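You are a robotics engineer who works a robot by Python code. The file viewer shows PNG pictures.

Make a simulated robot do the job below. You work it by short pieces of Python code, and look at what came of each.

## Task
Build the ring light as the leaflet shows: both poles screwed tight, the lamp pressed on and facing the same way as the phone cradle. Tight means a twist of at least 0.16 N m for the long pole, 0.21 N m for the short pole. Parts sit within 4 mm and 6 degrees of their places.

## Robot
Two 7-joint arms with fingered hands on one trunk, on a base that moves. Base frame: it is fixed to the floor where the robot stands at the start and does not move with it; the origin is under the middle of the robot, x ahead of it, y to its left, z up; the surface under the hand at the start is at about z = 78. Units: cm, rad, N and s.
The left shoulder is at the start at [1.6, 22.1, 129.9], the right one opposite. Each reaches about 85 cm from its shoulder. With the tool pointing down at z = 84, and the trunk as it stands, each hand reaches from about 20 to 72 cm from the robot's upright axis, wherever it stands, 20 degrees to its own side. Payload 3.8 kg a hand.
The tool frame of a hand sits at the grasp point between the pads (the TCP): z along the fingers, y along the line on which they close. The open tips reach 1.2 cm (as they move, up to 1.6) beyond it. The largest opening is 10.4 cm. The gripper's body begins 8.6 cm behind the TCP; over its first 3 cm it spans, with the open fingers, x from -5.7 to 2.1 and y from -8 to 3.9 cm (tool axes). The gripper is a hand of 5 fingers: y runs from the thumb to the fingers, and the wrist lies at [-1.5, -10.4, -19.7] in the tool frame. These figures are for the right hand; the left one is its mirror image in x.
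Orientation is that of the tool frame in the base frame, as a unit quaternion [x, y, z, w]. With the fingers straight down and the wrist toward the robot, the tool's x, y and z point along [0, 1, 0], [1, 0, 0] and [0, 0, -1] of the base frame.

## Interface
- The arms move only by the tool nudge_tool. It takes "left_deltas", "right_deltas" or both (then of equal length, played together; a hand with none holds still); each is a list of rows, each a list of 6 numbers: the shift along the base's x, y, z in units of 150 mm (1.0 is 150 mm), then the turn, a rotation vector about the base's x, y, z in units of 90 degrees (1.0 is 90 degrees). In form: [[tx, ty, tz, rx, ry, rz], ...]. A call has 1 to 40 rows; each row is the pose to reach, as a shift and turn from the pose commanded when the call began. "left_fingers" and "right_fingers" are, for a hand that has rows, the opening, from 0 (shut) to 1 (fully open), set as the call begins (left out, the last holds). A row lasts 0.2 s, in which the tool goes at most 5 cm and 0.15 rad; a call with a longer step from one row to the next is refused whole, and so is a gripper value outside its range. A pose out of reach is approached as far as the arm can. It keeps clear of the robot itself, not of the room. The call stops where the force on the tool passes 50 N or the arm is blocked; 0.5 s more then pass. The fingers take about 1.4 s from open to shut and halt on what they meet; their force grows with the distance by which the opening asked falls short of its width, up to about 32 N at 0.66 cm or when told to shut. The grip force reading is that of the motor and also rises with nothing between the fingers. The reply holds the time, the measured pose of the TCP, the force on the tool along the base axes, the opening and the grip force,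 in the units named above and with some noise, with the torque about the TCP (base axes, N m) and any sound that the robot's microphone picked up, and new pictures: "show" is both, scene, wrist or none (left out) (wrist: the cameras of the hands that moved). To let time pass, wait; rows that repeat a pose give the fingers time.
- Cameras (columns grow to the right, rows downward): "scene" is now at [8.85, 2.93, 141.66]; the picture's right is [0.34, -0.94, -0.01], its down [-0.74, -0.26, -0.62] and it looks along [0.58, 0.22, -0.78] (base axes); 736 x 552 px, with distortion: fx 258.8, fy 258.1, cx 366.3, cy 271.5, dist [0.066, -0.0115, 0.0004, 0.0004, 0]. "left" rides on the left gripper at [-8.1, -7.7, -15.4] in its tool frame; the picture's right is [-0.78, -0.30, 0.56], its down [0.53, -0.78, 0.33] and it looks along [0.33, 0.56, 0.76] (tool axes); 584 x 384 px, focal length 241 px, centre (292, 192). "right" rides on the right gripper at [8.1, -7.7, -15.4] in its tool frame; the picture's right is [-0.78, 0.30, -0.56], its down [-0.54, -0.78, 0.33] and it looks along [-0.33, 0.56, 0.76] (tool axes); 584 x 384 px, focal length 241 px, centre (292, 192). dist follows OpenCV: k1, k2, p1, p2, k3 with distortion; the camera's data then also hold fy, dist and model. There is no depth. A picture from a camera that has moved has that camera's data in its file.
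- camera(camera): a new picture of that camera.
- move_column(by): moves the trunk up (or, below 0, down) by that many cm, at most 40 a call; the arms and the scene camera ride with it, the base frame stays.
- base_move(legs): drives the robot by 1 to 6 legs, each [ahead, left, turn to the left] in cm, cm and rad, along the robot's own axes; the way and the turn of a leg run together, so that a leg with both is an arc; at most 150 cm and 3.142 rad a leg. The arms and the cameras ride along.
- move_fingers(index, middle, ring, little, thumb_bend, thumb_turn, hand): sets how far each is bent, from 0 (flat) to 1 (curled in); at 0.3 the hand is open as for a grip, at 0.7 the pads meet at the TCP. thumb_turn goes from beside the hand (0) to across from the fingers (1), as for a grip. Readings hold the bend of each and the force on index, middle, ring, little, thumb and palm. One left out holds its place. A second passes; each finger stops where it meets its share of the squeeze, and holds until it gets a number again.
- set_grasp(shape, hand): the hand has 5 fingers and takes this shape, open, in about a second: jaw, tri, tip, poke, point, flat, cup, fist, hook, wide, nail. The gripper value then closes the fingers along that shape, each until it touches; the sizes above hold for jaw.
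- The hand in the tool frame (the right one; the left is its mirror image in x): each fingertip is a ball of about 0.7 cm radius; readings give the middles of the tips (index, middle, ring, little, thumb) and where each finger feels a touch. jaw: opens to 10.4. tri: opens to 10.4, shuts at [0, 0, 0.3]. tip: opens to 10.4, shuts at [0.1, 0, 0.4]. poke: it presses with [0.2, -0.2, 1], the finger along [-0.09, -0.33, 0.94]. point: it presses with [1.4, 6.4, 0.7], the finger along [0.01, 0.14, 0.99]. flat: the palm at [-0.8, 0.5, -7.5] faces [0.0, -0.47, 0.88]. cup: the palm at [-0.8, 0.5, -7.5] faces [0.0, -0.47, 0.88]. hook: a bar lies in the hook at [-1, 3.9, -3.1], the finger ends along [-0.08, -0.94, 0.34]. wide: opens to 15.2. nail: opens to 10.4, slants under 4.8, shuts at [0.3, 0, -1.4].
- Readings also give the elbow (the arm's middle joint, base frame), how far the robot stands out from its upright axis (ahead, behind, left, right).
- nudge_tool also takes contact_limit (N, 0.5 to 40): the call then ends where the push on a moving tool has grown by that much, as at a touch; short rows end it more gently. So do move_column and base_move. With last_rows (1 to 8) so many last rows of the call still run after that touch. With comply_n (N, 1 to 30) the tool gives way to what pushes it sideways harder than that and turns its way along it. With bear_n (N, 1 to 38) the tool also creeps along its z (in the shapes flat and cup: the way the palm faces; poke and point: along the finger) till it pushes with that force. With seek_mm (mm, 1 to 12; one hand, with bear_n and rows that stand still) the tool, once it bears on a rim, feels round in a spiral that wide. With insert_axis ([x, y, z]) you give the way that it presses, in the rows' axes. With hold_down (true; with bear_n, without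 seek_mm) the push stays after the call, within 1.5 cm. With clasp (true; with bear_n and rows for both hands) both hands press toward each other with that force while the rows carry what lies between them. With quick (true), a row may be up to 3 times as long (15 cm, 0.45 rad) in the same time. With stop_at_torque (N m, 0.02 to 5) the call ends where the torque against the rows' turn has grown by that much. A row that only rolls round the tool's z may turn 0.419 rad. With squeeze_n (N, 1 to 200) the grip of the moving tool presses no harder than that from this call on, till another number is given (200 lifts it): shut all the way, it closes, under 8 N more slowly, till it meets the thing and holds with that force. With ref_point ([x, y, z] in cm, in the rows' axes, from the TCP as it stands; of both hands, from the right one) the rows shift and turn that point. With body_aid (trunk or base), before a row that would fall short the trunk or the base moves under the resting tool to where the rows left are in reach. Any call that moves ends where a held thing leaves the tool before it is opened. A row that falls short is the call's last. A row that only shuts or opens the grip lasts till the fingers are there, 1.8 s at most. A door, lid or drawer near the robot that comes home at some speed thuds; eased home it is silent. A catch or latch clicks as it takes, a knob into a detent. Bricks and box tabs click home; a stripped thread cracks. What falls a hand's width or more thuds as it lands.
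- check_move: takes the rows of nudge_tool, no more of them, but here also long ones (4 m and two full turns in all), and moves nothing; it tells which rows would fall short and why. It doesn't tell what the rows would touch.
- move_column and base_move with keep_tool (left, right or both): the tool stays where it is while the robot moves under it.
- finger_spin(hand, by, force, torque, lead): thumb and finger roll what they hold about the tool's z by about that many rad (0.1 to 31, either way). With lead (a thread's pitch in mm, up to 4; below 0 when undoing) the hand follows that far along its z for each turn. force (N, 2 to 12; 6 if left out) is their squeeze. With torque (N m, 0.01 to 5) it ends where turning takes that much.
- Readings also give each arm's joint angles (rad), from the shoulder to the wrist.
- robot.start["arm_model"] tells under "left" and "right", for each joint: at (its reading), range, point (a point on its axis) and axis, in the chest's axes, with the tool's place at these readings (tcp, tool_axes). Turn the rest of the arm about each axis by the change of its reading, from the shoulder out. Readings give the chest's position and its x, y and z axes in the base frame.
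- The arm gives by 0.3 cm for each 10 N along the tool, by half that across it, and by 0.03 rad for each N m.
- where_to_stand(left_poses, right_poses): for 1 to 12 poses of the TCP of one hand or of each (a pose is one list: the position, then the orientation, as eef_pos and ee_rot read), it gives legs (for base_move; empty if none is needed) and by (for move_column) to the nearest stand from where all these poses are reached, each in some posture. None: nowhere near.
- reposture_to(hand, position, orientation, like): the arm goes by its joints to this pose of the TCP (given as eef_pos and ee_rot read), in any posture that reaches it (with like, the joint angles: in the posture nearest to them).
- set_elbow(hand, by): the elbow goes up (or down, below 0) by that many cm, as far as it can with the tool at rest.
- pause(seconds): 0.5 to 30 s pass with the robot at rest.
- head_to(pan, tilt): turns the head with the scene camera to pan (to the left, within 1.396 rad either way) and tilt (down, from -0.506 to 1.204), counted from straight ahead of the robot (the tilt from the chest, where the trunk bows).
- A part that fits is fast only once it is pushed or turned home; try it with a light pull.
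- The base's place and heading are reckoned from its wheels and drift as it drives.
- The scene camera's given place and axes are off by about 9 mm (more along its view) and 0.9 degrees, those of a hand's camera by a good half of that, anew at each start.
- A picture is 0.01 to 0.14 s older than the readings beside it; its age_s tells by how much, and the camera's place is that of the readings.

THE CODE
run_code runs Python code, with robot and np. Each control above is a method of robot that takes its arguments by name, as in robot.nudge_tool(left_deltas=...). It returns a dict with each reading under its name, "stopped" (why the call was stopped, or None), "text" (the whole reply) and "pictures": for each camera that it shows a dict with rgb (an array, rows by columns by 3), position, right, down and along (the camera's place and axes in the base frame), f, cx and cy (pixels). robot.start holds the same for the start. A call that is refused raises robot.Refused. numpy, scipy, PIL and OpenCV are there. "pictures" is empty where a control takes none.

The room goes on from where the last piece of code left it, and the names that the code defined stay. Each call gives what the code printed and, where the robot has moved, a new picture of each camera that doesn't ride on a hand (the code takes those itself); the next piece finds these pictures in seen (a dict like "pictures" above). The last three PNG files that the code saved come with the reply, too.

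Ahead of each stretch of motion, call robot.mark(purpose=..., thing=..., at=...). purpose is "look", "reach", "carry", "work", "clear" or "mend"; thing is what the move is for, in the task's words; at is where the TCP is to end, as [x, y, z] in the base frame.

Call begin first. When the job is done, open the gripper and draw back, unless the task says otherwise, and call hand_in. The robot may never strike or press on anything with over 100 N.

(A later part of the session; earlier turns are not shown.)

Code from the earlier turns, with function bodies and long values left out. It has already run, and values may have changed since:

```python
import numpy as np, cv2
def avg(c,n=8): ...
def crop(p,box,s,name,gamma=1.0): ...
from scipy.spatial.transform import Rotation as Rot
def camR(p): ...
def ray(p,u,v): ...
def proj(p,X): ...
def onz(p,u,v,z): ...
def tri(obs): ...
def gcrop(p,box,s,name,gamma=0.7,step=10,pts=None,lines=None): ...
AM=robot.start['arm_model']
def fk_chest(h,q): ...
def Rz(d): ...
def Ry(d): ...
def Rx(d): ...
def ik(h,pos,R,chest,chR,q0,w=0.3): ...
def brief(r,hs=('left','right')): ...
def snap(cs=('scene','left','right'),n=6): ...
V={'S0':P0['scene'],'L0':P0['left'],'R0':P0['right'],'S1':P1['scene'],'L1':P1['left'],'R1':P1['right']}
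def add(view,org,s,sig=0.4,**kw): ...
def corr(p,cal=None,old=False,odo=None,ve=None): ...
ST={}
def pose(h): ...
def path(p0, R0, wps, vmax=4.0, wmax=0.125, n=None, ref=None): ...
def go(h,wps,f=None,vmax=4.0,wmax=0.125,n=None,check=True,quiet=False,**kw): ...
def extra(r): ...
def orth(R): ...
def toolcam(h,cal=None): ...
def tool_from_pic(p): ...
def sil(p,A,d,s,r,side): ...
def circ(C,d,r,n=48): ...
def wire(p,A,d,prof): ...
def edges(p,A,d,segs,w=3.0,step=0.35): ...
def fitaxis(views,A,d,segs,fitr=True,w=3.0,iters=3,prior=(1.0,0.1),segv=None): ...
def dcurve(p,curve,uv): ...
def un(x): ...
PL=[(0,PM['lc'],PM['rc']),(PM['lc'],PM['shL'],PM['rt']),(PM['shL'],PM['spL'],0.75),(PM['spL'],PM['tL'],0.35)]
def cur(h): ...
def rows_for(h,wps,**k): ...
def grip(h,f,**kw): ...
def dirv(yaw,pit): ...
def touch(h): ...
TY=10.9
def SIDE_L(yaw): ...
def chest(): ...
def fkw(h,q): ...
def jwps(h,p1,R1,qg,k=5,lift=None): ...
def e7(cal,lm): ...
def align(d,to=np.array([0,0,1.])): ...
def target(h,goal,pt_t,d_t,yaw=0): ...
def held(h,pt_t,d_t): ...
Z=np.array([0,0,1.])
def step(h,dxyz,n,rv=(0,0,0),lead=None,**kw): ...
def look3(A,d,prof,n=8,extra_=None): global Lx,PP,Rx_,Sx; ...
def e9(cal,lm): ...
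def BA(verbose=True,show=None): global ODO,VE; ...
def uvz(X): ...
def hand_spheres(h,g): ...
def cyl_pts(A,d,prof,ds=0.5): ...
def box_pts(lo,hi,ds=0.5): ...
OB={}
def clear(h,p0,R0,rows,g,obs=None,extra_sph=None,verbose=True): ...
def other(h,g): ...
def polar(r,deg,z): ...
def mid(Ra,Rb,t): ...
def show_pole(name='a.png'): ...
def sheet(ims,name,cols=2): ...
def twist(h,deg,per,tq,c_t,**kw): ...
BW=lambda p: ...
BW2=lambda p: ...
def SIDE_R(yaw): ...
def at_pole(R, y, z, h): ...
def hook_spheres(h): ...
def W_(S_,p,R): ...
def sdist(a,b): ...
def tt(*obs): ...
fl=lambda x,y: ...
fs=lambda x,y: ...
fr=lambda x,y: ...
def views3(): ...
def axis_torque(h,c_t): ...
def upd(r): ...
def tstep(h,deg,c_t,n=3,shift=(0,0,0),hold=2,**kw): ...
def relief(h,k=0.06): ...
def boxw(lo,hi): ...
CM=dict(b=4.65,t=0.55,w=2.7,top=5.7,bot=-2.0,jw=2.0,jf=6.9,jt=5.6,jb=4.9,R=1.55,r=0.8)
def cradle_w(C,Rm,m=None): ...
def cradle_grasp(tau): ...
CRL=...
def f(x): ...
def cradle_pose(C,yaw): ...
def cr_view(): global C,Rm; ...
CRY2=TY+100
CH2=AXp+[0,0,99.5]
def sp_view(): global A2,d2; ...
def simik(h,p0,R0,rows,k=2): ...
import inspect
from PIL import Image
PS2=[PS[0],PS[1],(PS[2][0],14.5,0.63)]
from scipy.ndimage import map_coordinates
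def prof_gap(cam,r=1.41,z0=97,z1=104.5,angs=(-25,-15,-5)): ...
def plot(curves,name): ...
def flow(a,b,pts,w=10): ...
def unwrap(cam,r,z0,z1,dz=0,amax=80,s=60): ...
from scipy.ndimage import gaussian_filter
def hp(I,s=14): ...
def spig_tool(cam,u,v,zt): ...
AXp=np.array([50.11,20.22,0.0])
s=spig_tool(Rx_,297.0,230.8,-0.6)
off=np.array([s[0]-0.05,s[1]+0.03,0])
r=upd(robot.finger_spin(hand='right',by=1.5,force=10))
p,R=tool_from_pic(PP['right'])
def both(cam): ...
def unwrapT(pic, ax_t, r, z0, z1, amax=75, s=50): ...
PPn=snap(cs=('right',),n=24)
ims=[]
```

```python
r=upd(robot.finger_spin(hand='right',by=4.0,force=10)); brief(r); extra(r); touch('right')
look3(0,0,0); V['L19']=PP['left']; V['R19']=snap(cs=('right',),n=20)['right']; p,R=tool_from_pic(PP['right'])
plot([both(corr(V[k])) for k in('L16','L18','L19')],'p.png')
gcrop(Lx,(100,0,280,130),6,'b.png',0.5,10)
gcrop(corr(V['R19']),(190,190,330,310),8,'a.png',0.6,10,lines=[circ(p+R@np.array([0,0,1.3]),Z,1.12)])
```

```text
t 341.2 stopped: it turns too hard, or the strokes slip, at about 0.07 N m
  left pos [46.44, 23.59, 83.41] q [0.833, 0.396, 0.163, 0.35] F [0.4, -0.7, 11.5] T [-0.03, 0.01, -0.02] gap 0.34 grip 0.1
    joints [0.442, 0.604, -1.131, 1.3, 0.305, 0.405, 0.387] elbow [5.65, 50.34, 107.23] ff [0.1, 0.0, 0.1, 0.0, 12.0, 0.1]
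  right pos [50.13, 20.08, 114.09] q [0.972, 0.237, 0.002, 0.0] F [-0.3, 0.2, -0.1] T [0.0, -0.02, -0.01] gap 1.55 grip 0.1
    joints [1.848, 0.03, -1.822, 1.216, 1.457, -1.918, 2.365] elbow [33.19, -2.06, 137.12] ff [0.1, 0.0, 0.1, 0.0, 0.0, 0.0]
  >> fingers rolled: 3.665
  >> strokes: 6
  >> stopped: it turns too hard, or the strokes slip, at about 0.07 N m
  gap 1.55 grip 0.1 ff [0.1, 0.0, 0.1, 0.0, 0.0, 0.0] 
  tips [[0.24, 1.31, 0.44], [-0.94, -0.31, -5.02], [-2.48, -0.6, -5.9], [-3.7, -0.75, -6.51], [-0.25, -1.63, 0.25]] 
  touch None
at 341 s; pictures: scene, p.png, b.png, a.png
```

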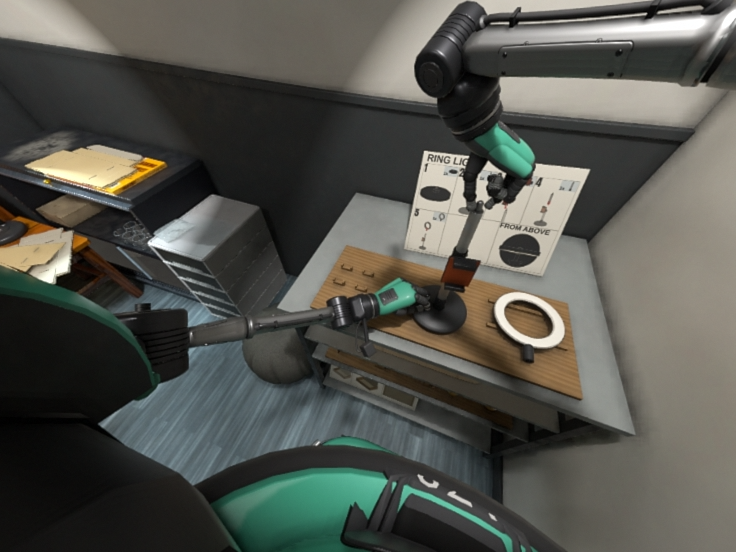

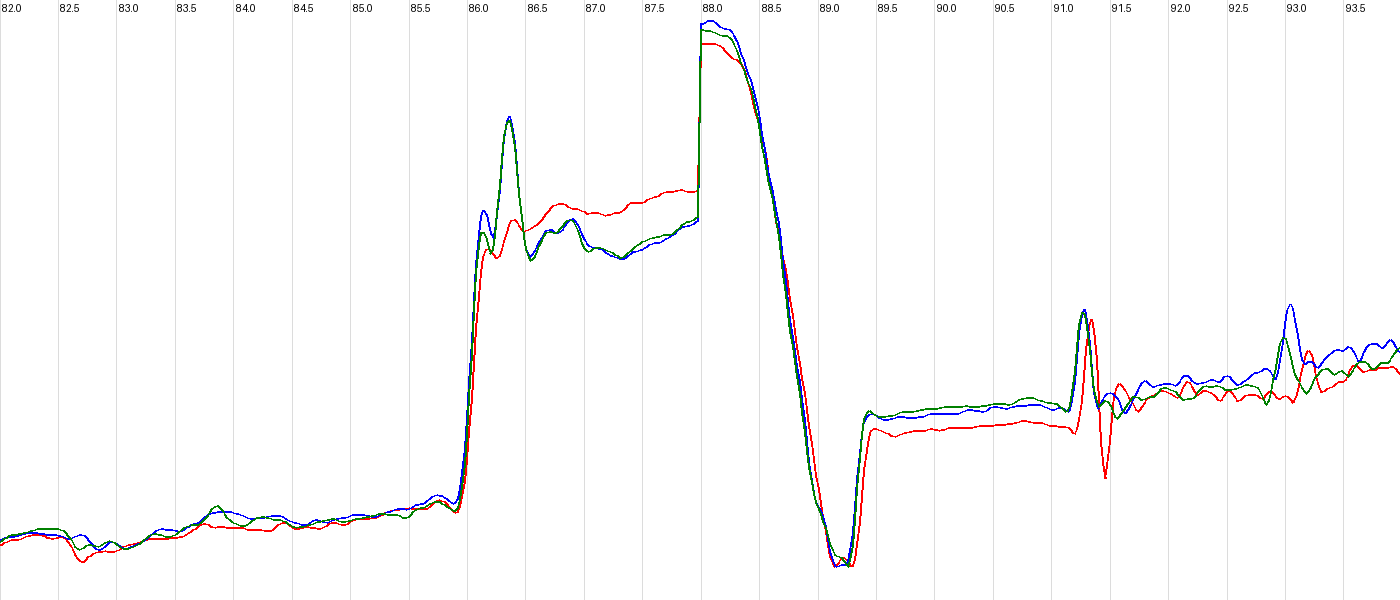

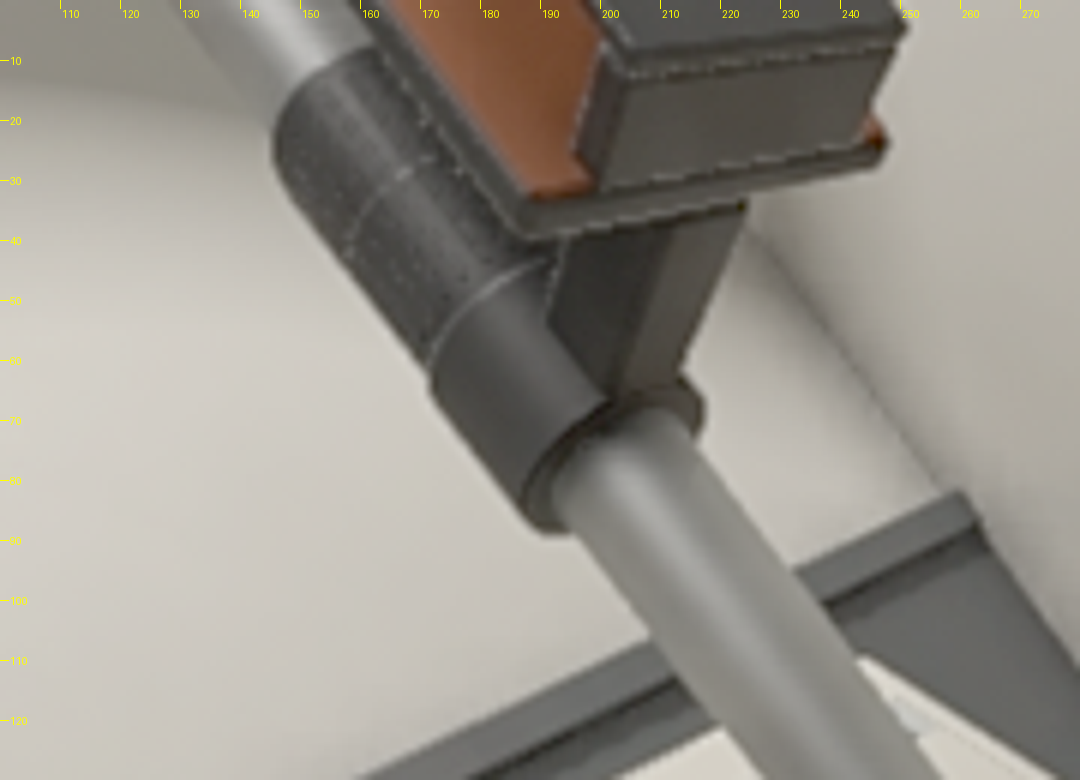

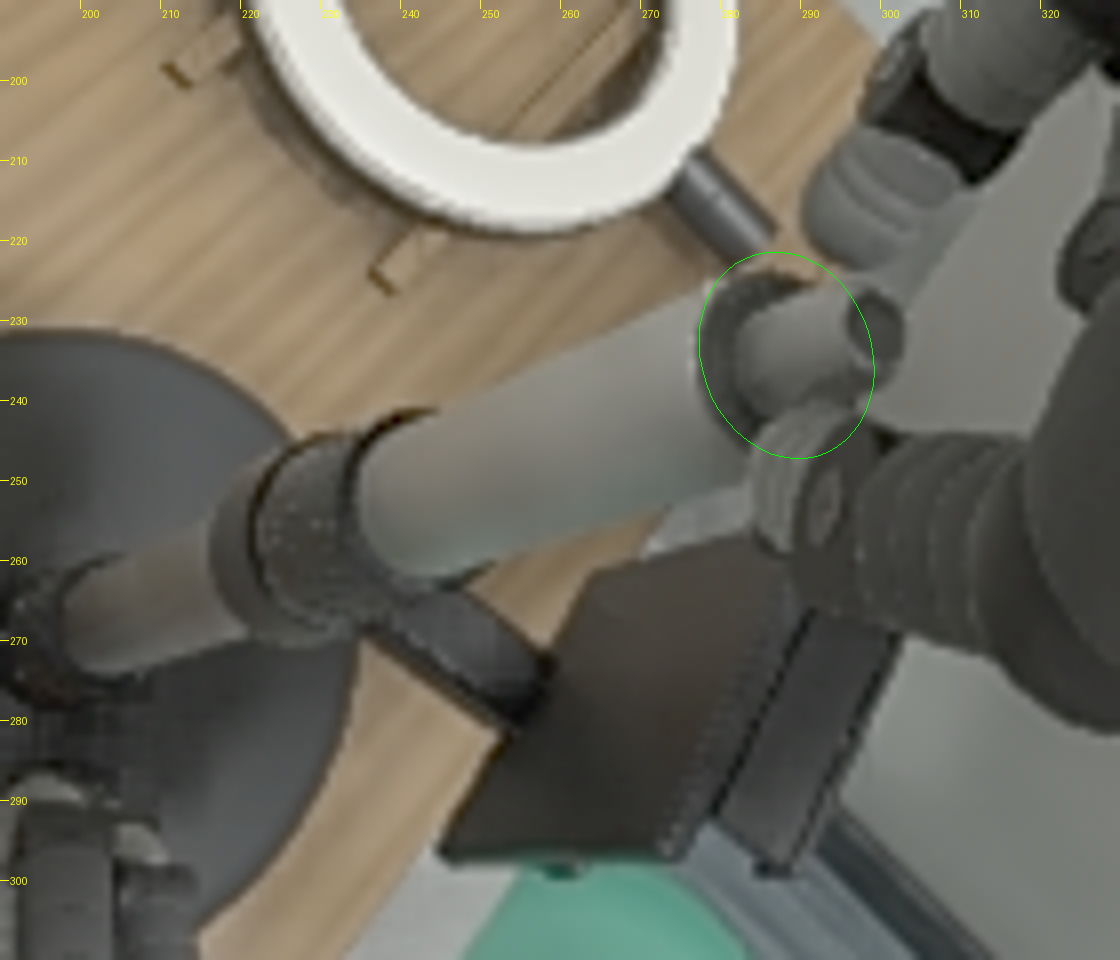

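```python
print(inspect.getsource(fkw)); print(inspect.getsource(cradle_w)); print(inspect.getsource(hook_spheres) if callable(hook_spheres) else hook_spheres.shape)
print({k:(v.shape,v[:,:3].min(0).round(1),v[:,:3].max(0).round(1)) for k,v in OB.items()})
print(AM['right']['range'], CRY2, CH2)
Rs=SIDE_R(105); pS,_=at_pole(Rs,-2,4.5,111.6); print(pS)
for g in ([0.5,0.15,0,1.4,1.7,-1.0,0.0],[0.5,0.3,-0.1,1.4,1.7,-1.0,0.0],[0.5,0.05,0.1,1.4,1.7,-1.0,0.0]):
    q1,e,pts=ik('right',pS,Rs,*chest(),np.array(g)); print(q1.round(2),round(e,3),uvz(pts[3]))
```

```text
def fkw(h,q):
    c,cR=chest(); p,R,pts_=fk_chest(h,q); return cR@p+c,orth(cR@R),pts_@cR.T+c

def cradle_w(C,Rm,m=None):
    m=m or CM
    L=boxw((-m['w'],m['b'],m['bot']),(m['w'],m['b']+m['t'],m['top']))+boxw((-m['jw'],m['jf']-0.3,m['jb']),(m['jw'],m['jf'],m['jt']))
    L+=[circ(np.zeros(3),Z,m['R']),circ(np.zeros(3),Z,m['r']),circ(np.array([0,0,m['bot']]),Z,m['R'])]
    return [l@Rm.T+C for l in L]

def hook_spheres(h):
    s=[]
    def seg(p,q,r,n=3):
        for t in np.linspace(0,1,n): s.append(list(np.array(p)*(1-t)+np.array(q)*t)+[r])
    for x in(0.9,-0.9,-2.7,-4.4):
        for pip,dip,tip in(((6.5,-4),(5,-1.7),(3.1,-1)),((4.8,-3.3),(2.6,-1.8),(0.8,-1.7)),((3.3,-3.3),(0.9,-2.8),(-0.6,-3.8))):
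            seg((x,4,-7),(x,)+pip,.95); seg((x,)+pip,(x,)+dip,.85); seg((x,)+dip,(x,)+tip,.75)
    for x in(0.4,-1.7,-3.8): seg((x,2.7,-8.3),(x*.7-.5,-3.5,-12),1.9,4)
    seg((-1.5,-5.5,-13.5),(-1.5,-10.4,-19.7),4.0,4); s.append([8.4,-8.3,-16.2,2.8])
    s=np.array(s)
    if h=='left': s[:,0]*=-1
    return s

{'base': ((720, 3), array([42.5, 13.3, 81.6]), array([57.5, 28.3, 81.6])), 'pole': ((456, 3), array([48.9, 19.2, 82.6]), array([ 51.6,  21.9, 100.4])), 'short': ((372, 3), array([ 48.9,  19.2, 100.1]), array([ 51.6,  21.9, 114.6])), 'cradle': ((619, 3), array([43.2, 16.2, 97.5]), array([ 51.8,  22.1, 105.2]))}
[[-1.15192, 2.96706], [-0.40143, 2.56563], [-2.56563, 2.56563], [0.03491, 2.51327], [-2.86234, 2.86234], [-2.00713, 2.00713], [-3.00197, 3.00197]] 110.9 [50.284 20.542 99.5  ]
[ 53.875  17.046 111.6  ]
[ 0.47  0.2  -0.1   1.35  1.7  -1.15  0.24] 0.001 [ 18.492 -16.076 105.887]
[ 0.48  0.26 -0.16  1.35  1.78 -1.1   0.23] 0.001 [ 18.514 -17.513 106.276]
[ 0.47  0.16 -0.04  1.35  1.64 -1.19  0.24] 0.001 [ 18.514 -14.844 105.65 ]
at 341 s; pictures: none, as the robot has not moved
```

```python
print(CM); print(CRL.shape if hasattr(CRL,'shape') else CRL)
Cc=AXp+[0,0,99.6]
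for yaw in (90,):
    Rm=Rz(TY+yaw)
    gcrop(Sx,(425,235,500,300),12,'a.png',0.6,10,lines=cradle_w(Cc,Rm))
    gcrop(Lx,(130,0,280,110),7,'b.png',0.5,10,lines=cradle_w(Cc,Rm))
    gcrop(corr(V['R19']),(200,230,320,320),9,'c.png',0.6,10,lines=cradle_w(Cc,Rm))
```

```text
{'b': 4.65, 't': 0.43, 'w': 2.62, 'top': 5.7, 'bot': -2.0, 'jw': 2.0, 'jf': 6.78, 'jt': 5.62, 'jb': 4.85, 'R': 1.55, 'r': 0.8}
(619, 3)
at 341 s; pictures: a.png, b.png, c.png
```

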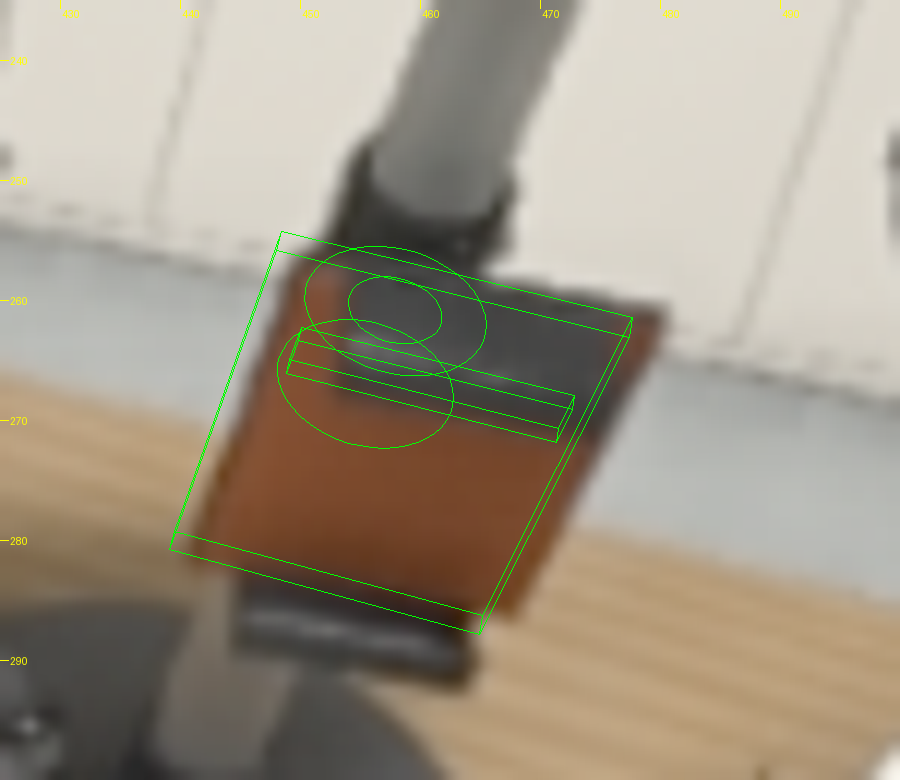

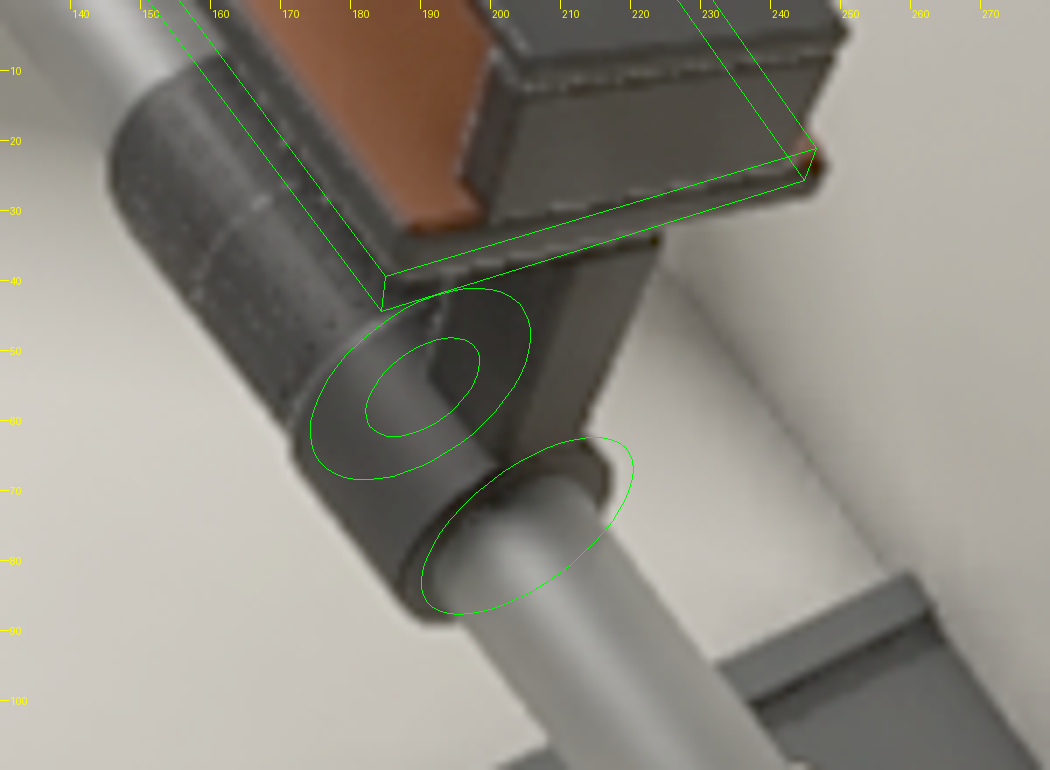

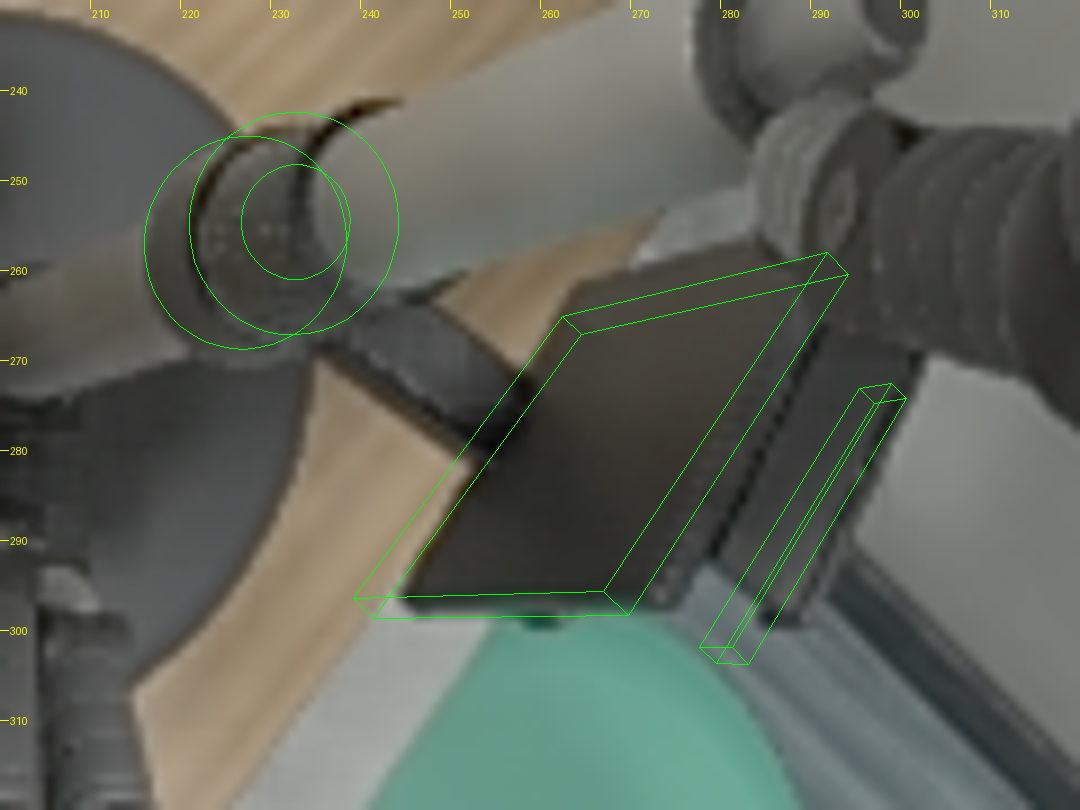

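```python
AXp=np.array([50.15,20.22,0.0]); A=AXp+[0,0,82.6]; A3=AXp+[0,0,99.6]
def cyl(c,r,z0,z1,dz=0.5,n=12): return np.array([[c[0]+r*np.cos(a),c[1]+r*np.sin(a),z] for z in np.arange(z0,z1+.01,dz) for a in np.linspace(0,2*np.pi,n,endpoint=False)])
def setOB(yaw):
    OB['pole']=cyl(AXp,1.3,82.6,103); OB['short']=np.vstack([cyl(AXp,1.12,103,112.6),cyl(AXp,0.63,112.9,114.4)])
    OB['cradle']=CRL@Rz(TY+yaw).T+AXp+[0,0,99.6]
    OB['base']=np.array([[AXp[0]+r*np.cos(a),AXp[1]+r*np.sin(a),81.6] for r in np.linspace(1,7.5,12) for a in np.linspace(0,2*np.pi,60,endpoint=False)])
setOB(96); print(OB['cradle'].min(0),OB['cradle'].max(0))
def jpath(h,q0,q1,n=20):
    out=[]
    for t in np.linspace(0,1,n):
        p,R,pts=fkw(h,q0+(q1-q0)*t); out.append((p,R,pts))
    return out
def rows_of(p0,R0,poses): return [list((p-p0)/15)+list(Rot.from_matrix(R@R0.T).as_rotvec()/(np.pi/2)) for p,R in poses]
p,R=cur('right'); qn=np.array(ST['right_joint angles'])
ql,e,_=ik('right',p+[0,0,4.5],R,*chest(),qn); print(ql.round(2),e)
Rs=SIDE_R(105); pS,_=at_pole(Rs,-2,6.5,112.5)
q1,e,pts=ik('right',pS,Rs,*chest(),np.array([0.47,0.16,-0.04,1.35,1.64,-1.19,0.24])); print(q1.round(2),e)
J=jpath('right',ql,q1)
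for pp,RR,pts in J: print(uvz(pp).round(1),'elbow',uvz(pts[3]).round(1),'wrist',uvz(pts[5]).round(1),'z',(Rz(-TY)@RR[:,2]).round(2))
clear('right',p,R,rows_of(p,R,[(a,b) for a,b,c in J]),4.0);
```

```text
[43.062 16.25  97.6  ] [ 51.692  21.769 105.3  ]
[ 1.91  0.01 -1.79  1.17  1.48 -1.97  2.31] 0.0007084469403160374
[ 0.49  0.18 -0.02  1.33  1.66 -1.22  0.25] 0.0003453365463520843
[ 52.9  10.5 118.6] elbow [ 31.3  -8.  139.1] wrist [ 48.5  20.1 138.3] z [ 0. -0. -1.]
[ 51.3  13.4 116.7] elbow [ 31.8  -8.2 137.2] wrist [ 48.3  20.3 137.7] z [-0.13  0.1  -0.99]
[ 49.6  16.2 115.4] elbow [ 32.2  -8.5 135.4] wrist [ 48.2  20.3 137.3] z [-0.25  0.19 -0.95]
[ 47.9  18.7 114.6] elbow [ 32.5  -8.7 133.5] wrist [ 48.3  19.9 136.9] z [-0.37  0.27 -0.89]
[ 46.5  20.9 114.4] elbow [ 32.7  -9.  131.6] wrist [ 48.6  19.3 136.6] z [-0.47  0.33 -0.82]
[ 45.3  22.7 114.5] elbow [ 32.7  -9.3 129.7] wrist [ 49.1  18.5 136.2] z [-0.55  0.38 -0.74]
[ 44.4  24.2 115. ] elbow [ 32.6  -9.7 127.7] wrist [ 49.7  17.3 135.7] z [-0.63  0.43 -0.65]
[ 43.9  25.2 115.8] elbow [ 32.3 -10.  125.8] wrist [ 50.5  15.9 135. ] z [-0.68  0.46 -0.57]
[ 43.7  25.8 116.6] elbow [ 32.  -10.4 123.9] wrist [ 51.3  14.2 134.2] z [-0.72  0.5  -0.48]
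[ 44.   26.  117.5] elbow [ 31.5 -10.8 122. ] wrist [ 52.2  12.2 133.1] z [-0.74  0.53 -0.4 ]
[ 44.6  25.8 118.3] elbow [ 30.8 -11.3 120.1] wrist [ 53.   10.1 131.9] z [-0.76  0.56 -0.33]
[ 45.5  25.1 119. ] elbow [ 30.1 -11.7 118.3] wrist [ 53.8   7.6 130.3] z [-0.75  0.6  -0.27]
[ 46.8  23.9 119.4] elbow [ 29.2 -12.2 116.5] wrist [ 54.5   5.  128.6] z [-0.74  0.64 -0.21]
[ 48.2  22.3 119.5] elbow [ 28.1 -12.7 114.8] wrist [ 55.    2.2 126.5] z [-0.71  0.68 -0.15]
[ 49.8  20.4 119.3] elbow [ 26.9 -13.2 113.1] wrist [ 55.3  -0.7 124.3] z [-0.67  0.73 -0.11]
[ 51.4  18.  118.7] elbow [ 25.6 -13.7 111.5] wrist [ 55.3  -3.8 121.8] z [-0.62  0.78 -0.07]
[ 53.   15.2 117.7] elbow [ 24.2 -14.2 110.1] wrist [ 55.   -7.1 119.2] z [-0.55  0.83 -0.04]
[ 54.4  12.  116.3] elbow [ 22.6 -14.7 108.7] wrist [ 54.3 -10.4 116.5] z [-0.47  0.88 -0.02]
[ 55.7   8.5 114.6] elbow [ 20.9 -15.2 107.4] wrist [ 53.2 -13.7 113.8] z [-0.37  0.93 -0.  ]
[ 56.7   4.6 112.5] elbow [ 19.1 -15.8 106.2] wrist [ 51.7 -17.1 111. ] z [-0.26  0.97 -0.  ]
   base >26.1
   pole >9.2
   short [3.6, 0.8, 2.1, 3.2, 5.1, 5.7, 6.2, 6.6, 7.0, 7.0, 6.7, 5.7, 4.5, 3.0, 1.7, 0.8, 0.7, 1.6, 1.2, 4.3]
   cradle >8.1
   board >27.8
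at 341 s; pictures: none, as the robot has not moved
```

```python
for lift,zs,he,yaw in ((7,7,117,105),(7,9,116,105),(8,9,118,105),(7,8,116,110)):
    ql,e0,_=ik('right',p+[0,-1.0,lift],R,*chest(),qn)
    Rs=SIDE_R(yaw); pS,_=at_pole(Rs,-2,zs,he)
    q1,e,pts=ik('right',pS,Rs,*chest(),np.array([0.47,0.12,0.0,1.35,1.6,-1.25,0.24])); print(lift,zs,he,ql.round(2),q1.round(2),round(e0,2),round(e,2))
    J=jpath('right',ql,q1)
    o=clear('right',p,R,rows_of(p,R,[(a,b) for a,b,c in J]),4.0,verbose=False); print('  ',np.round(o['short'],1).tolist(),'elbowV',min(uvz(c[3])[1] for a,b,c in J).round(1),'wristV',min(uvz(c[5])[1] for a,b,c in J).round(1), 'camV',min(uvz(a+b@np.array([8.4,-8.3,-16.2]))[1] for a,b,c in J).round(1))
```

```text
7 7 117 [ 1.95  0.05 -1.77  1.19  1.5  -2.    2.28] [ 0.53  0.17  0.02  1.4   1.6  -1.26  0.37] 0.0 0.0
   [5.7, 3.3, 3.0, 4.4, 5.6, 7.3, 7.5, 7.9, 8.1, 8.2, 8.0, 7.5, 6.7, 5.7, 4.7, 4.1, 3.0, 3.9, 4.5, 5.8] elbowV -15.4 wristV -17.6 camV -13.7
7 9 116 [ 1.95  0.05 -1.77  1.19  1.5  -2.    2.28] [ 0.55  0.19  0.05  1.34  1.63 -1.3   0.33] 0.0 0.0
   [5.7, 3.4, 3.0, 4.3, 5.3, 6.9, 7.1, 7.3, 7.4, 7.3, 7.0, 6.4, 5.6, 4.8, 4.2, 3.3, 3.3, 4.8, 5.0, 7.4] elbowV -16.1 wristV -19.6 camV -15.6
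8 9 118 [ 1.98  0.04 -1.77  1.17  1.52 -2.01  2.27] [ 0.57  0.2   0.04  1.37  1.62 -1.29  0.38] 0.0 0.0
   [6.7, 4.4, 3.7, 4.9, 5.9, 7.4, 7.9, 8.0, 8.2, 8.1, 7.9, 7.4, 6.7, 5.9, 5.3, 4.6, 4.4, 5.9, 6.3, 8.0] elbowV -16.3 wristV -19.6 camV -15.6
7 8 116 [ 1.95  0.05 -1.77  1.19  1.5  -2.    2.28] [ 0.63  0.18  0.02  1.22  1.65 -1.36  0.27] 0.0 0.0
   [5.7, 3.7, 3.0, 4.3, 5.1, 6.4, 7.1, 7.1, 7.1, 7.0, 6.7, 6.3, 5.7, 5.0, 4.6, 3.6, 3.5, 4.8, 4.5, 6.4] elbowV -15.6 wristV -18.6 camV -14.5
at 341 s; pictures: none, as the robot has not moved
```

```python
robot.mark(purpose='clear',thing='short pole',at=list(p+[0,-1,7.5]))
r=go('right',[(p+[0,0,2.5],R),(p+[0,-1.0,7.5],R)],f=0.3,vmax=3)
if r and r['stopped'] is None:
    Rs=SIDE_R(105); pS,_=at_pole(Rs,-2,9,118)
    qn=np.array(ST['right_joint angles']); p,R=cur('right')
    q1,e,pts=ik('right',pS,Rs,*chest(),np.array([0.55,0.12,0.05,1.35,1.6,-1.3,0.35])); J=jpath('right',qn,q1)
    o=clear('right',p,R,rows_of(p,R,[(a,b) for a,b,c in J]),3.2,verbose=False); print(q1.round(2),np.round(o['short'],1).tolist())
    if min(o['short'])>2.8:
        robot.mark(purpose='reach',thing='short pole',at=list(at_pole(Rs,1.2,-5.6,111.6)[0]))
        r=upd(robot.reposture_to(hand='right',position=list(pS),orientation=list(Rot.from_matrix(Rs).as_quat()),like=list(q1))); brief(r); extra(r); print(uvz(np.array(ST['right_elbow'])),ST['stands out'])
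```

```text
t 342.8 stopped: None
  right pos [49.98, 19.19, 121.52] q [0.972, 0.237, 0.002, 0.0] F [0.3, -0.8, -0.5] T [0.02, -0.03, 0.0] gap 3.08 grip 0.1
    joints [2.046, 0.035, -1.874, 1.194, 1.618, -1.939, 2.278] elbow [31.37, -2.97, 142.13] ff [0.0, 0.0, 0.0, 0.1, 0.0, 0.1]
  >> right joints allow a turn about the tool's z of: [0.698, -3.84]
[ 0.57  0.18  0.07  1.39  1.59 -1.32  0.39] [6.1, 3.8, 4.0, 5.5, 6.9, 8.6, 9.0, 9.6, 9.9, 10.0, 9.8, 9.3, 8.5, 7.5, 6.5, 5.7, 4.9, 5.9, 6.4, 8.0]
t 345.3 stopped: stopped (right hand): the arm was blocked (forearm on something outside); the commanded pose is now the measured one
  left pos [46.51, 23.28, 83.8] q [0.832, 0.395, 0.162, 0.356] F [0.7, -1.2, 7.7] T [-0.04, 0.02, -0.01] gap 0.31 grip 0.0
    joints [0.44, 0.613, -1.124, 1.328, 0.309, 0.398, 0.389] elbow [5.84, 50.33, 107.02] ff [0.2, 0.0, 0.0, 0.0, 7.9, 0.0]
  right pos [49.48, 20.85, 118.92] q [-0.37, -0.614, -0.169, 0.677] F [-0.3, 0.4, 0.8] T [-0.04, -0.02, -0.01] gap 3.14 grip 0.1
    joints [1.129, 0.684, -1.121, 1.36, 2.484, -0.984, 0.435] elbow [30.52, -21.47, 119.98] ff [0.1, 0.0, 0.0, 0.0, 0.0, 0.1]
  >> the right forearm leant on something, up to 28 N
  >> stops so far: 1
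  >> stopped (right hand): the arm was blocked (forearm on something outside); the commanded pose is now the measured one
[ 25.91  -26.854 119.98 ] [58.7, 33.5, 44.6, 46.1]
at 345 s; pictures: scene
```

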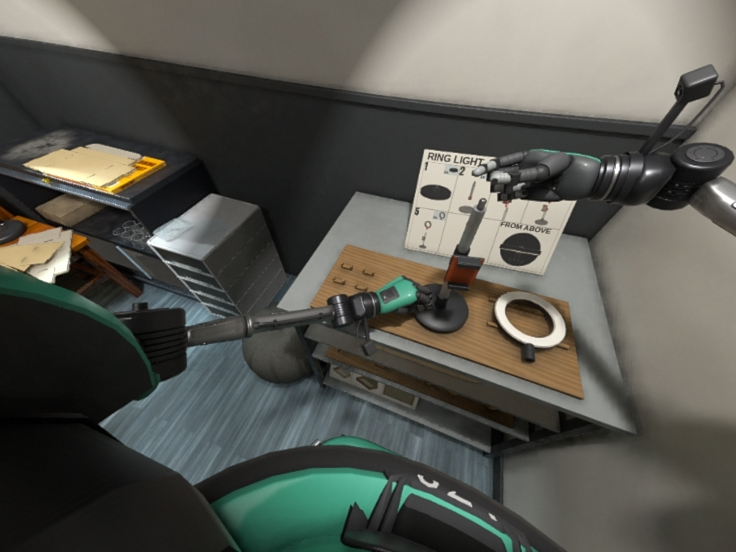

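```python
look3(0,0,0)
print(ST['text'])
p,R=cur('right'); qn=np.array(ST['right_joint angles']); _,_,pts=fkw('right',qn); print([uvz(x).round(1) for x in pts])
gcrop(Sx,(400,180,510,340),7,'b.png',0.6,10,lines=wire(Sx,A3,Z,PS2)+wire(Sx,A,Z,PL)+cradle_w(Cc,Rz(TY+96)))
gcrop(Lx,(120,0,420,310),3.6,'c.png',0.6,10,lines=wire(Lx,A3,Z,PS2)+wire(Lx,A,Z,PL))
gcrop(Rx_,(0,0,584,384),2,'a.png',0.7,50,lines=wire(Rx_,A3,Z,PS2)+wire(Rx_,A,Z,PL))
```

```text
time_s: 345.3
left_eef_pos: [46.51, 23.28, 83.8]
left_ee_rot: [0.832, 0.395, 0.162, 0.356]
left_wrist_force: [0.7, -1.2, 7.7]
left_torque: [-0.04, 0.02, -0.01]
left_finger_gap: 0.31
left_grip_force: 0.0
left_shape: tri
left_bend: [0.69, 0.69, 0.95, 0.96, 0.68, 1.0]
left_finger forces: [0.2, 0.0, 0.0, 0.0, 7.9, 0.0]
left_fingertips: [[-0.84, 0.75, 0.35], [0.79, 0.76, 0.39], [2.56, -0.71, -5.52], [3.63, -0.73, -6.16], [-0.01, -1.49, 0.34]]
left_touch: [-, -, -, -, [-0.35, -1.74, 1.29]]
left_joint angles: [0.44, 0.613, -1.124, 1.328, 0.309, 0.398, 0.389]
left_elbow: [5.84, 50.33, 107.02]
right_eef_pos: [49.48, 20.85, 118.92]
right_ee_rot: [-0.37, -0.614, -0.169, 0.677]
right_wrist_force: [-0.3, 0.4, 0.8]
right_torque: [-0.04, -0.02, -0.01]
right_finger_gap: 3.14
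right_grip_force: 0.1
right_shape: tip
right_bend: [0.57, 0.93, 0.95, 0.96, 0.58, 1.0]
right_finger forces: [0.1, 0.0, 0.0, 0.0, 0.0, 0.1]
right_fingertips: [[-0.02, 2.33, 0.46], [-0.9, -0.51, -4.64], [-2.51, -0.63, -5.49], [-3.56, -0.87, -6.09], [0.03, -2.44, 0.3]]
right_joint angles: [1.129, 0.684, -1.121, 1.36, 2.484, -0.984, 0.435]
right_elbow: [30.52, -21.47, 119.98]
the right forearm leant on something, up to 28 N
trunk travel left (down, up): [-37.0, 8.6]
robot x, y, heading: [-0.06, 12.18, 0.188]
stands out: [58.7, 33.5, 44.6, 46.1]
chest position: [-2.58, 11.52, 129.92]
chest axes: [[0.982, 0.1879, -0.0205], [-0.188, 0.9822, -0.0006], [0.0201, 0.0044, 0.9998]]
head pan, tilt: [0.351, 0.88]
stops so far: 1
stopped (right hand): the arm was blocked (forearm on something outside); the commanded pose is now the measured one
[array([  3.6,  -3.4, 129.9]), array([  3.6, -10.3, 129.9]), array([  9.7, -15.9, 126.9]), array([ 25.9, -26.8, 120.2]), array([ 36.2, -23.3, 119.7]), array([ 54.8, -11. , 121.1]), array([ 55. ,  -5.6, 120. ])]
at 345 s; pictures: b.png, c.png, a.png
```

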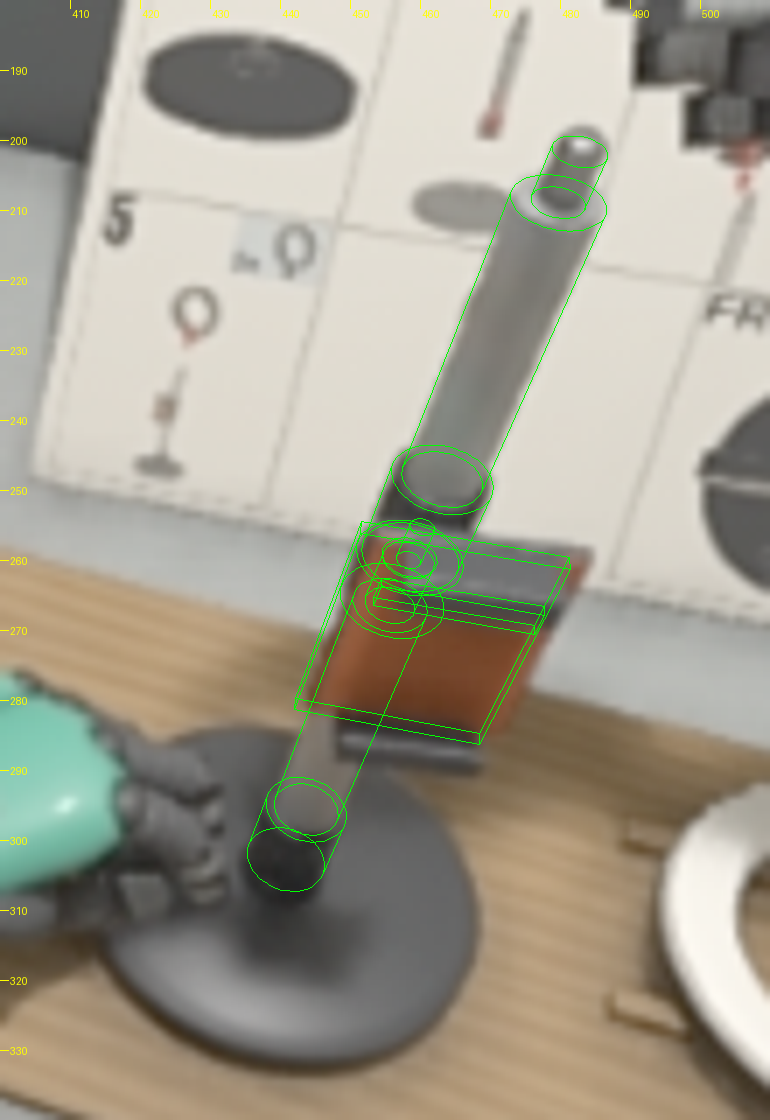

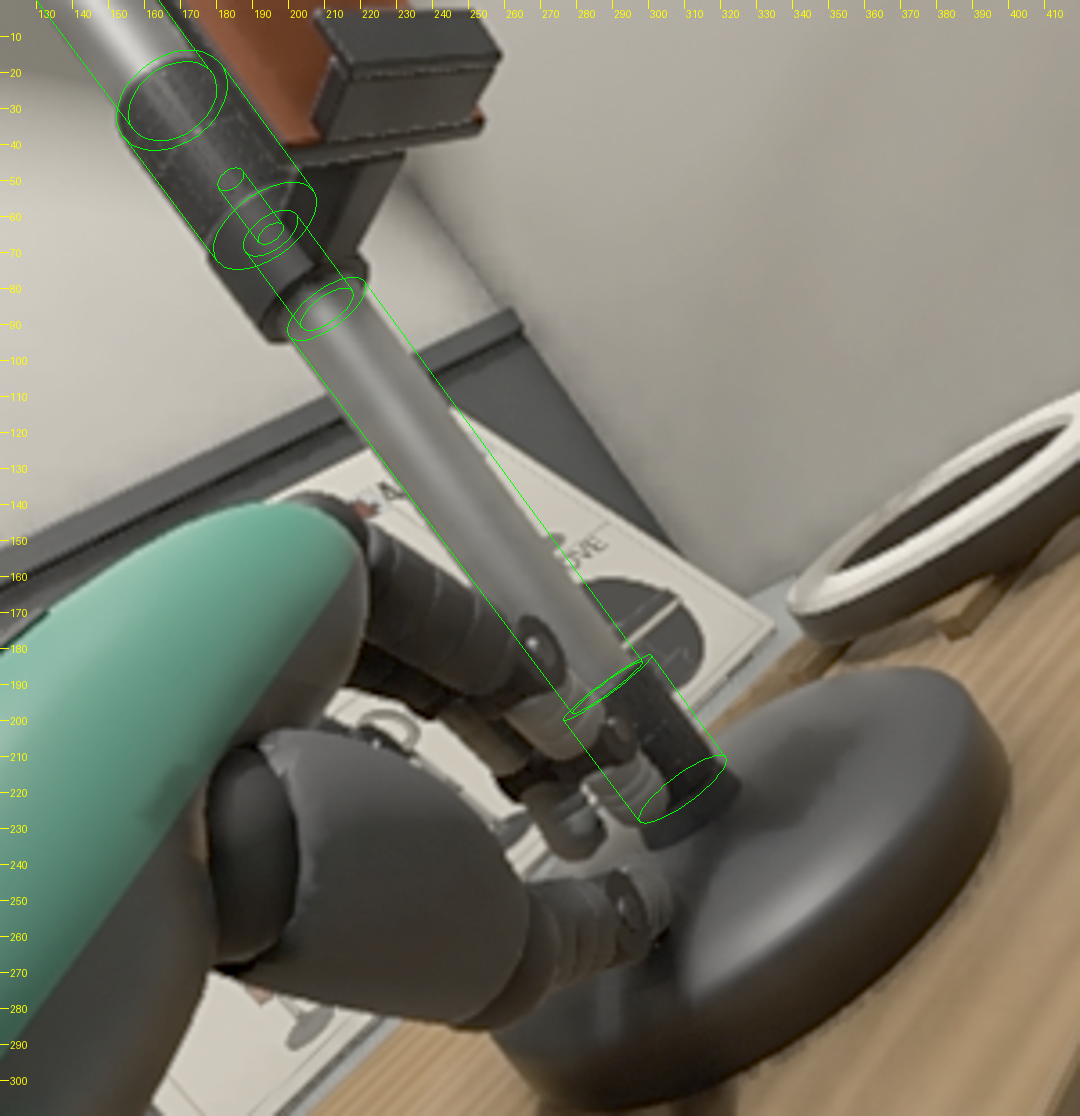

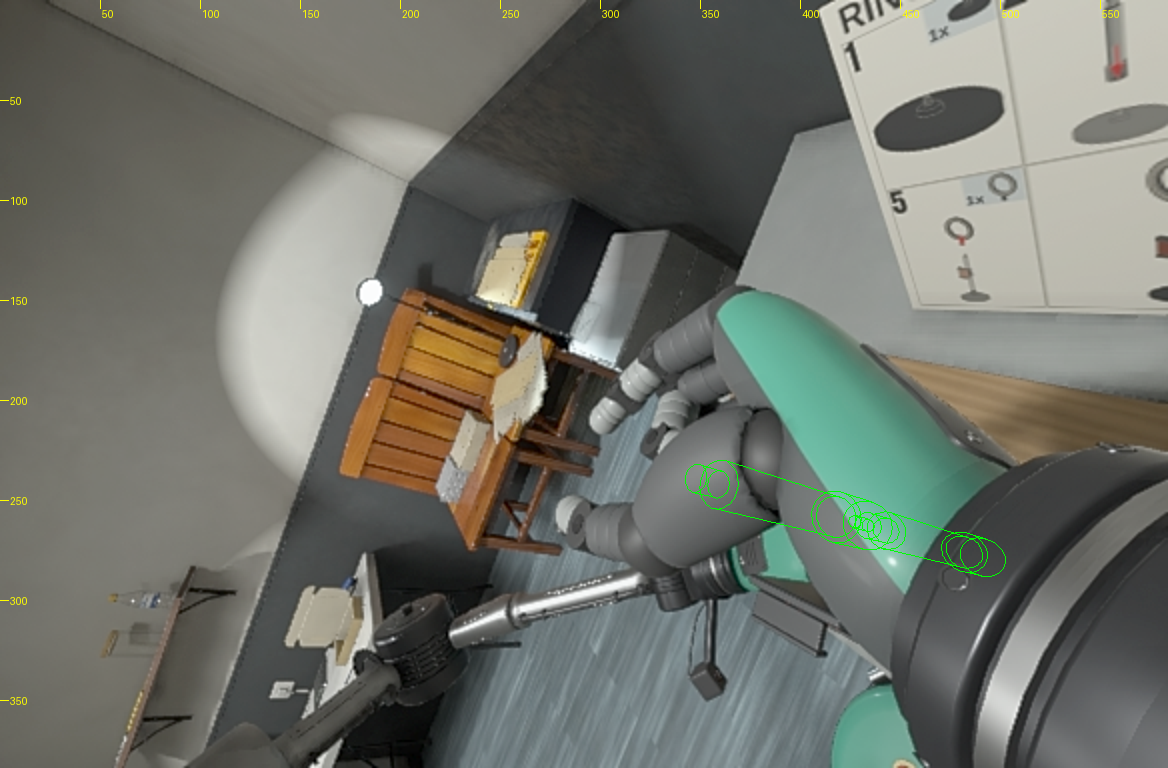

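```python
robot.mark(purpose='mend',thing='right elbow off the wall',at=list(p))
r=upd(robot.set_elbow(hand='right',by=-12)); brief(r); extra(r); print(uvz(np.array(ST['right_elbow'])),ST['stands out'])
```

```text
t 347.2 stopped: None
  left pos [46.29, 23.56, 83.5] q [0.832, 0.397, 0.162, 0.353] F [-2.1, 0.9, 4.0] T [-0.02, 0.09, -0.03] gap 0.15 grip 0.0
    joints [0.438, 0.614, -1.126, 1.325, 0.309, 0.398, 0.389] elbow [5.37, 50.57, 107.08] ff [0.0, 0.0, 0.0, 0.0, 3.6, 0.0]
  right pos [49.53, 20.8, 118.93] q [-0.37, -0.614, -0.17, 0.676] F [-0.7, 0.4, -1.5] T [-0.01, -0.01, -0.01] gap 3.14 grip 0.0
    joints [0.71, 0.173, -0.18, 1.36, 1.585, -1.491, 0.698] elbow [26.82, -10.19, 109.39] ff [0.1, 0.0, 0.0, 0.1, 0.0, 0.0]
  >> the right forearm leant on something, up to 9 N
  >> stops so far: 1
[ 24.409 -15.078 109.39 ] [58.7, 33.5, 44.5, 34.0]
at 347 s; pictures: scene
```

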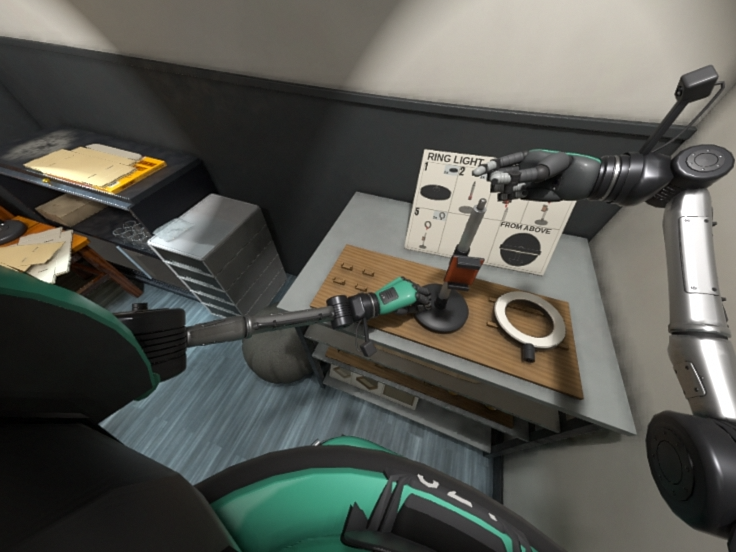

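```python
p,R=cur('right'); print(p,(Rz(-TY)@R).round(2))
Rs=SIDE_R(105); HH=111.5
W=[(at_pole(Rs,-1.5,3.5,118.6)[0],mid(R,Rs,0.6)),at_pole(Rs,-2,5.2,116),at_pole(Rs,-2,4.5,HH)]
rows=rows_for('right',W,vmax=3); print(len(rows)); print(robot.check_move(right_deltas=rows)['text']); simik('right',p,R,rows); clear('right',p,R,rows,3.2);
```

```text
[ 49.523  20.936 118.88 ] [[ 0.23  0.8  -0.56]
 [ 0.18  0.53  0.83]
 [ 0.96 -0.29 -0.03]]
8
every row is in reach
right fingertips at the last pose, as now bent (base frame): [[55.7, 18.3, 111.6], [55.5, 12.6, 110.7], [55.6, 11.7, 109.1], [55.8, 11.1, 108.0], [51.5, 16.2, 111.6]]
elbow V [-15.1, -15.6, -15.0, -14.2, -14.0] end q [ 0.46  0.12  0.    1.37  1.59 -1.22  0.25] 0.0
   base >24.8
   pole >8.5
   short [2.6, 3.0, 3.8, 4.5, 3.9, 3.4, 2.6, 2.3]
   cradle >7.2
   board >26.8
at 347 s; pictures: scene
```

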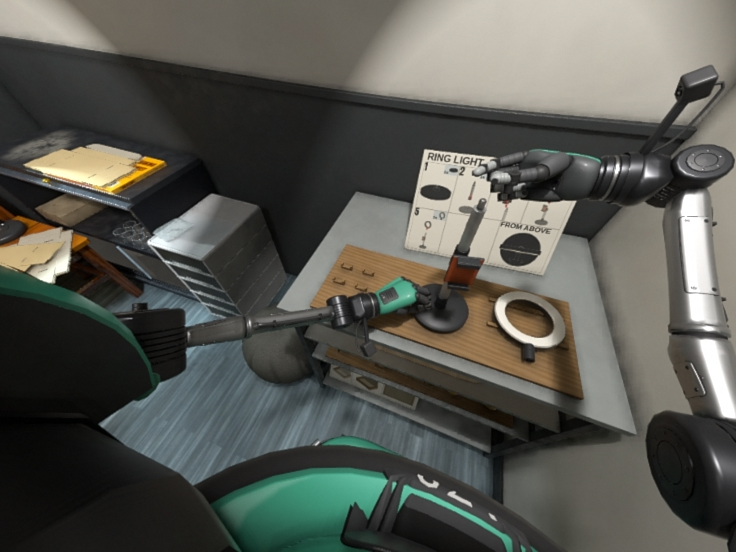

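```python
HH=112.0
W=[(at_pole(Rs,-1.5,3.5,118.6)[0],mid(R,Rs,0.6)),at_pole(Rs,-2,5.2,116),at_pole(Rs,-2,4.5,HH)]
robot.mark(purpose='reach',thing='short pole',at=list(at_pole(Rs,1.2,-5.6,HH)[0]))
r=go('right',W,vmax=3)
if r and r['stopped'] is None:
    r=upd(robot.set_grasp(shape='hook',hand='right')); brief(r,('right',)); touch('right'); print(uvz(np.array(ST['right_elbow'])))
    robot.mark(purpose='work',thing='base',at=list(polar(5.3,130,83.1)))
    r=upd(robot.nudge_tool(left_deltas=[[0]*6]*6,bear_n=14,insert_axis=[0,0,-1],hold_down=True)); brief(r,('left',)); extra(r); touch('left')
look3(0,0,0)
gcrop(Sx,(400,160,600,340),5,'b.png',0.6,10,lines=wire(Sx,A3,Z,PS2)+wire(Sx,A,Z,PL)+cradle_w(Cc,Rz(TY+96)))
gcrop(Rx_,(150,140,450,384),3.6,'a.png',0.6,20,lines=wire(Rx_,A3,Z,PS2)+wire(Rx_,A,Z,PL))
```

```text
t 349.1 stopped: None
  right pos [53.88, 16.83, 112.11] q [-0.374, -0.6, -0.372, 0.602] F [-0.2, -0.2, 0.7] T [-0.01, 0.0, 0.02] gap 3.14 grip 0.1
    joints [0.471, 0.204, -0.084, 1.382, 1.688, -1.166, 0.271] elbow [21.55, -12.0, 105.57] ff [0.1, 0.0, 0.0, 0.0, 0.0, 0.0]
  >> right joints allow a turn about the tool's z of: [2.094, -1.047]
  >> stops so far: 1
t 350.7 stopped: None
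  right pos [53.87, 16.8, 112.13] q [-0.374, -0.601, -0.371, 0.601] F [-0.7, 0.6, -0.4] T [-0.01, 0.0, -0.02] gap 4.0 grip 0.0
    joints [0.471, 0.206, -0.084, 1.382, 1.688, -1.166, 0.272] elbow [21.38, -12.17, 105.31] ff [0.0, 0.0, 0.1, 0.0, 0.1, 0.0]
  gap 4.0 grip 0.0 ff [0.0, 0.0, 0.1, 0.0, 0.1, 0.0] 
  tips [[0.81, 3.43, -1.57], [-1.02, 3.75, -0.99], [-2.78, 3.29, -1.42], [-4.74, 2.56, -2.84], [4.88, 5.02, -4.25]] 
  touch None
[ 18.693 -15.993 105.31 ]
t 352.5 stopped: None
  left pos [46.31, 23.69, 82.8] q [0.83, 0.397, 0.165, 0.355] F [-3.6, 2.3, 13.0] T [-0.01, 0.05, -0.05] gap 0.39 grip 0.0
    joints [0.438, 0.597, -1.129, 1.286, 0.304, 0.428, 0.389] elbow [6.24, 50.06, 106.71] ff [0.1, 0.1, 0.0, 0.0, 13.7, 0.0]
  >> left joints allow a turn about the tool's z of: [4.363, -0.873]
  >> stops so far: 1
  gap 0.39 grip 0.0 ff [0.1, 0.1, 0.0, 0.0, 13.7, 0.0] 
  tips [[-0.84, 0.75, 0.35], [0.79, 0.76, 0.39], [2.56, -0.71, -5.52], [3.63, -0.73, -6.16], [0.01, -0.44, 0.1]] 
  touch [None, None, None, None, [-0.28, -0.76, 0.95]]
at 352 s; pictures: scene, b.png, a.png
```

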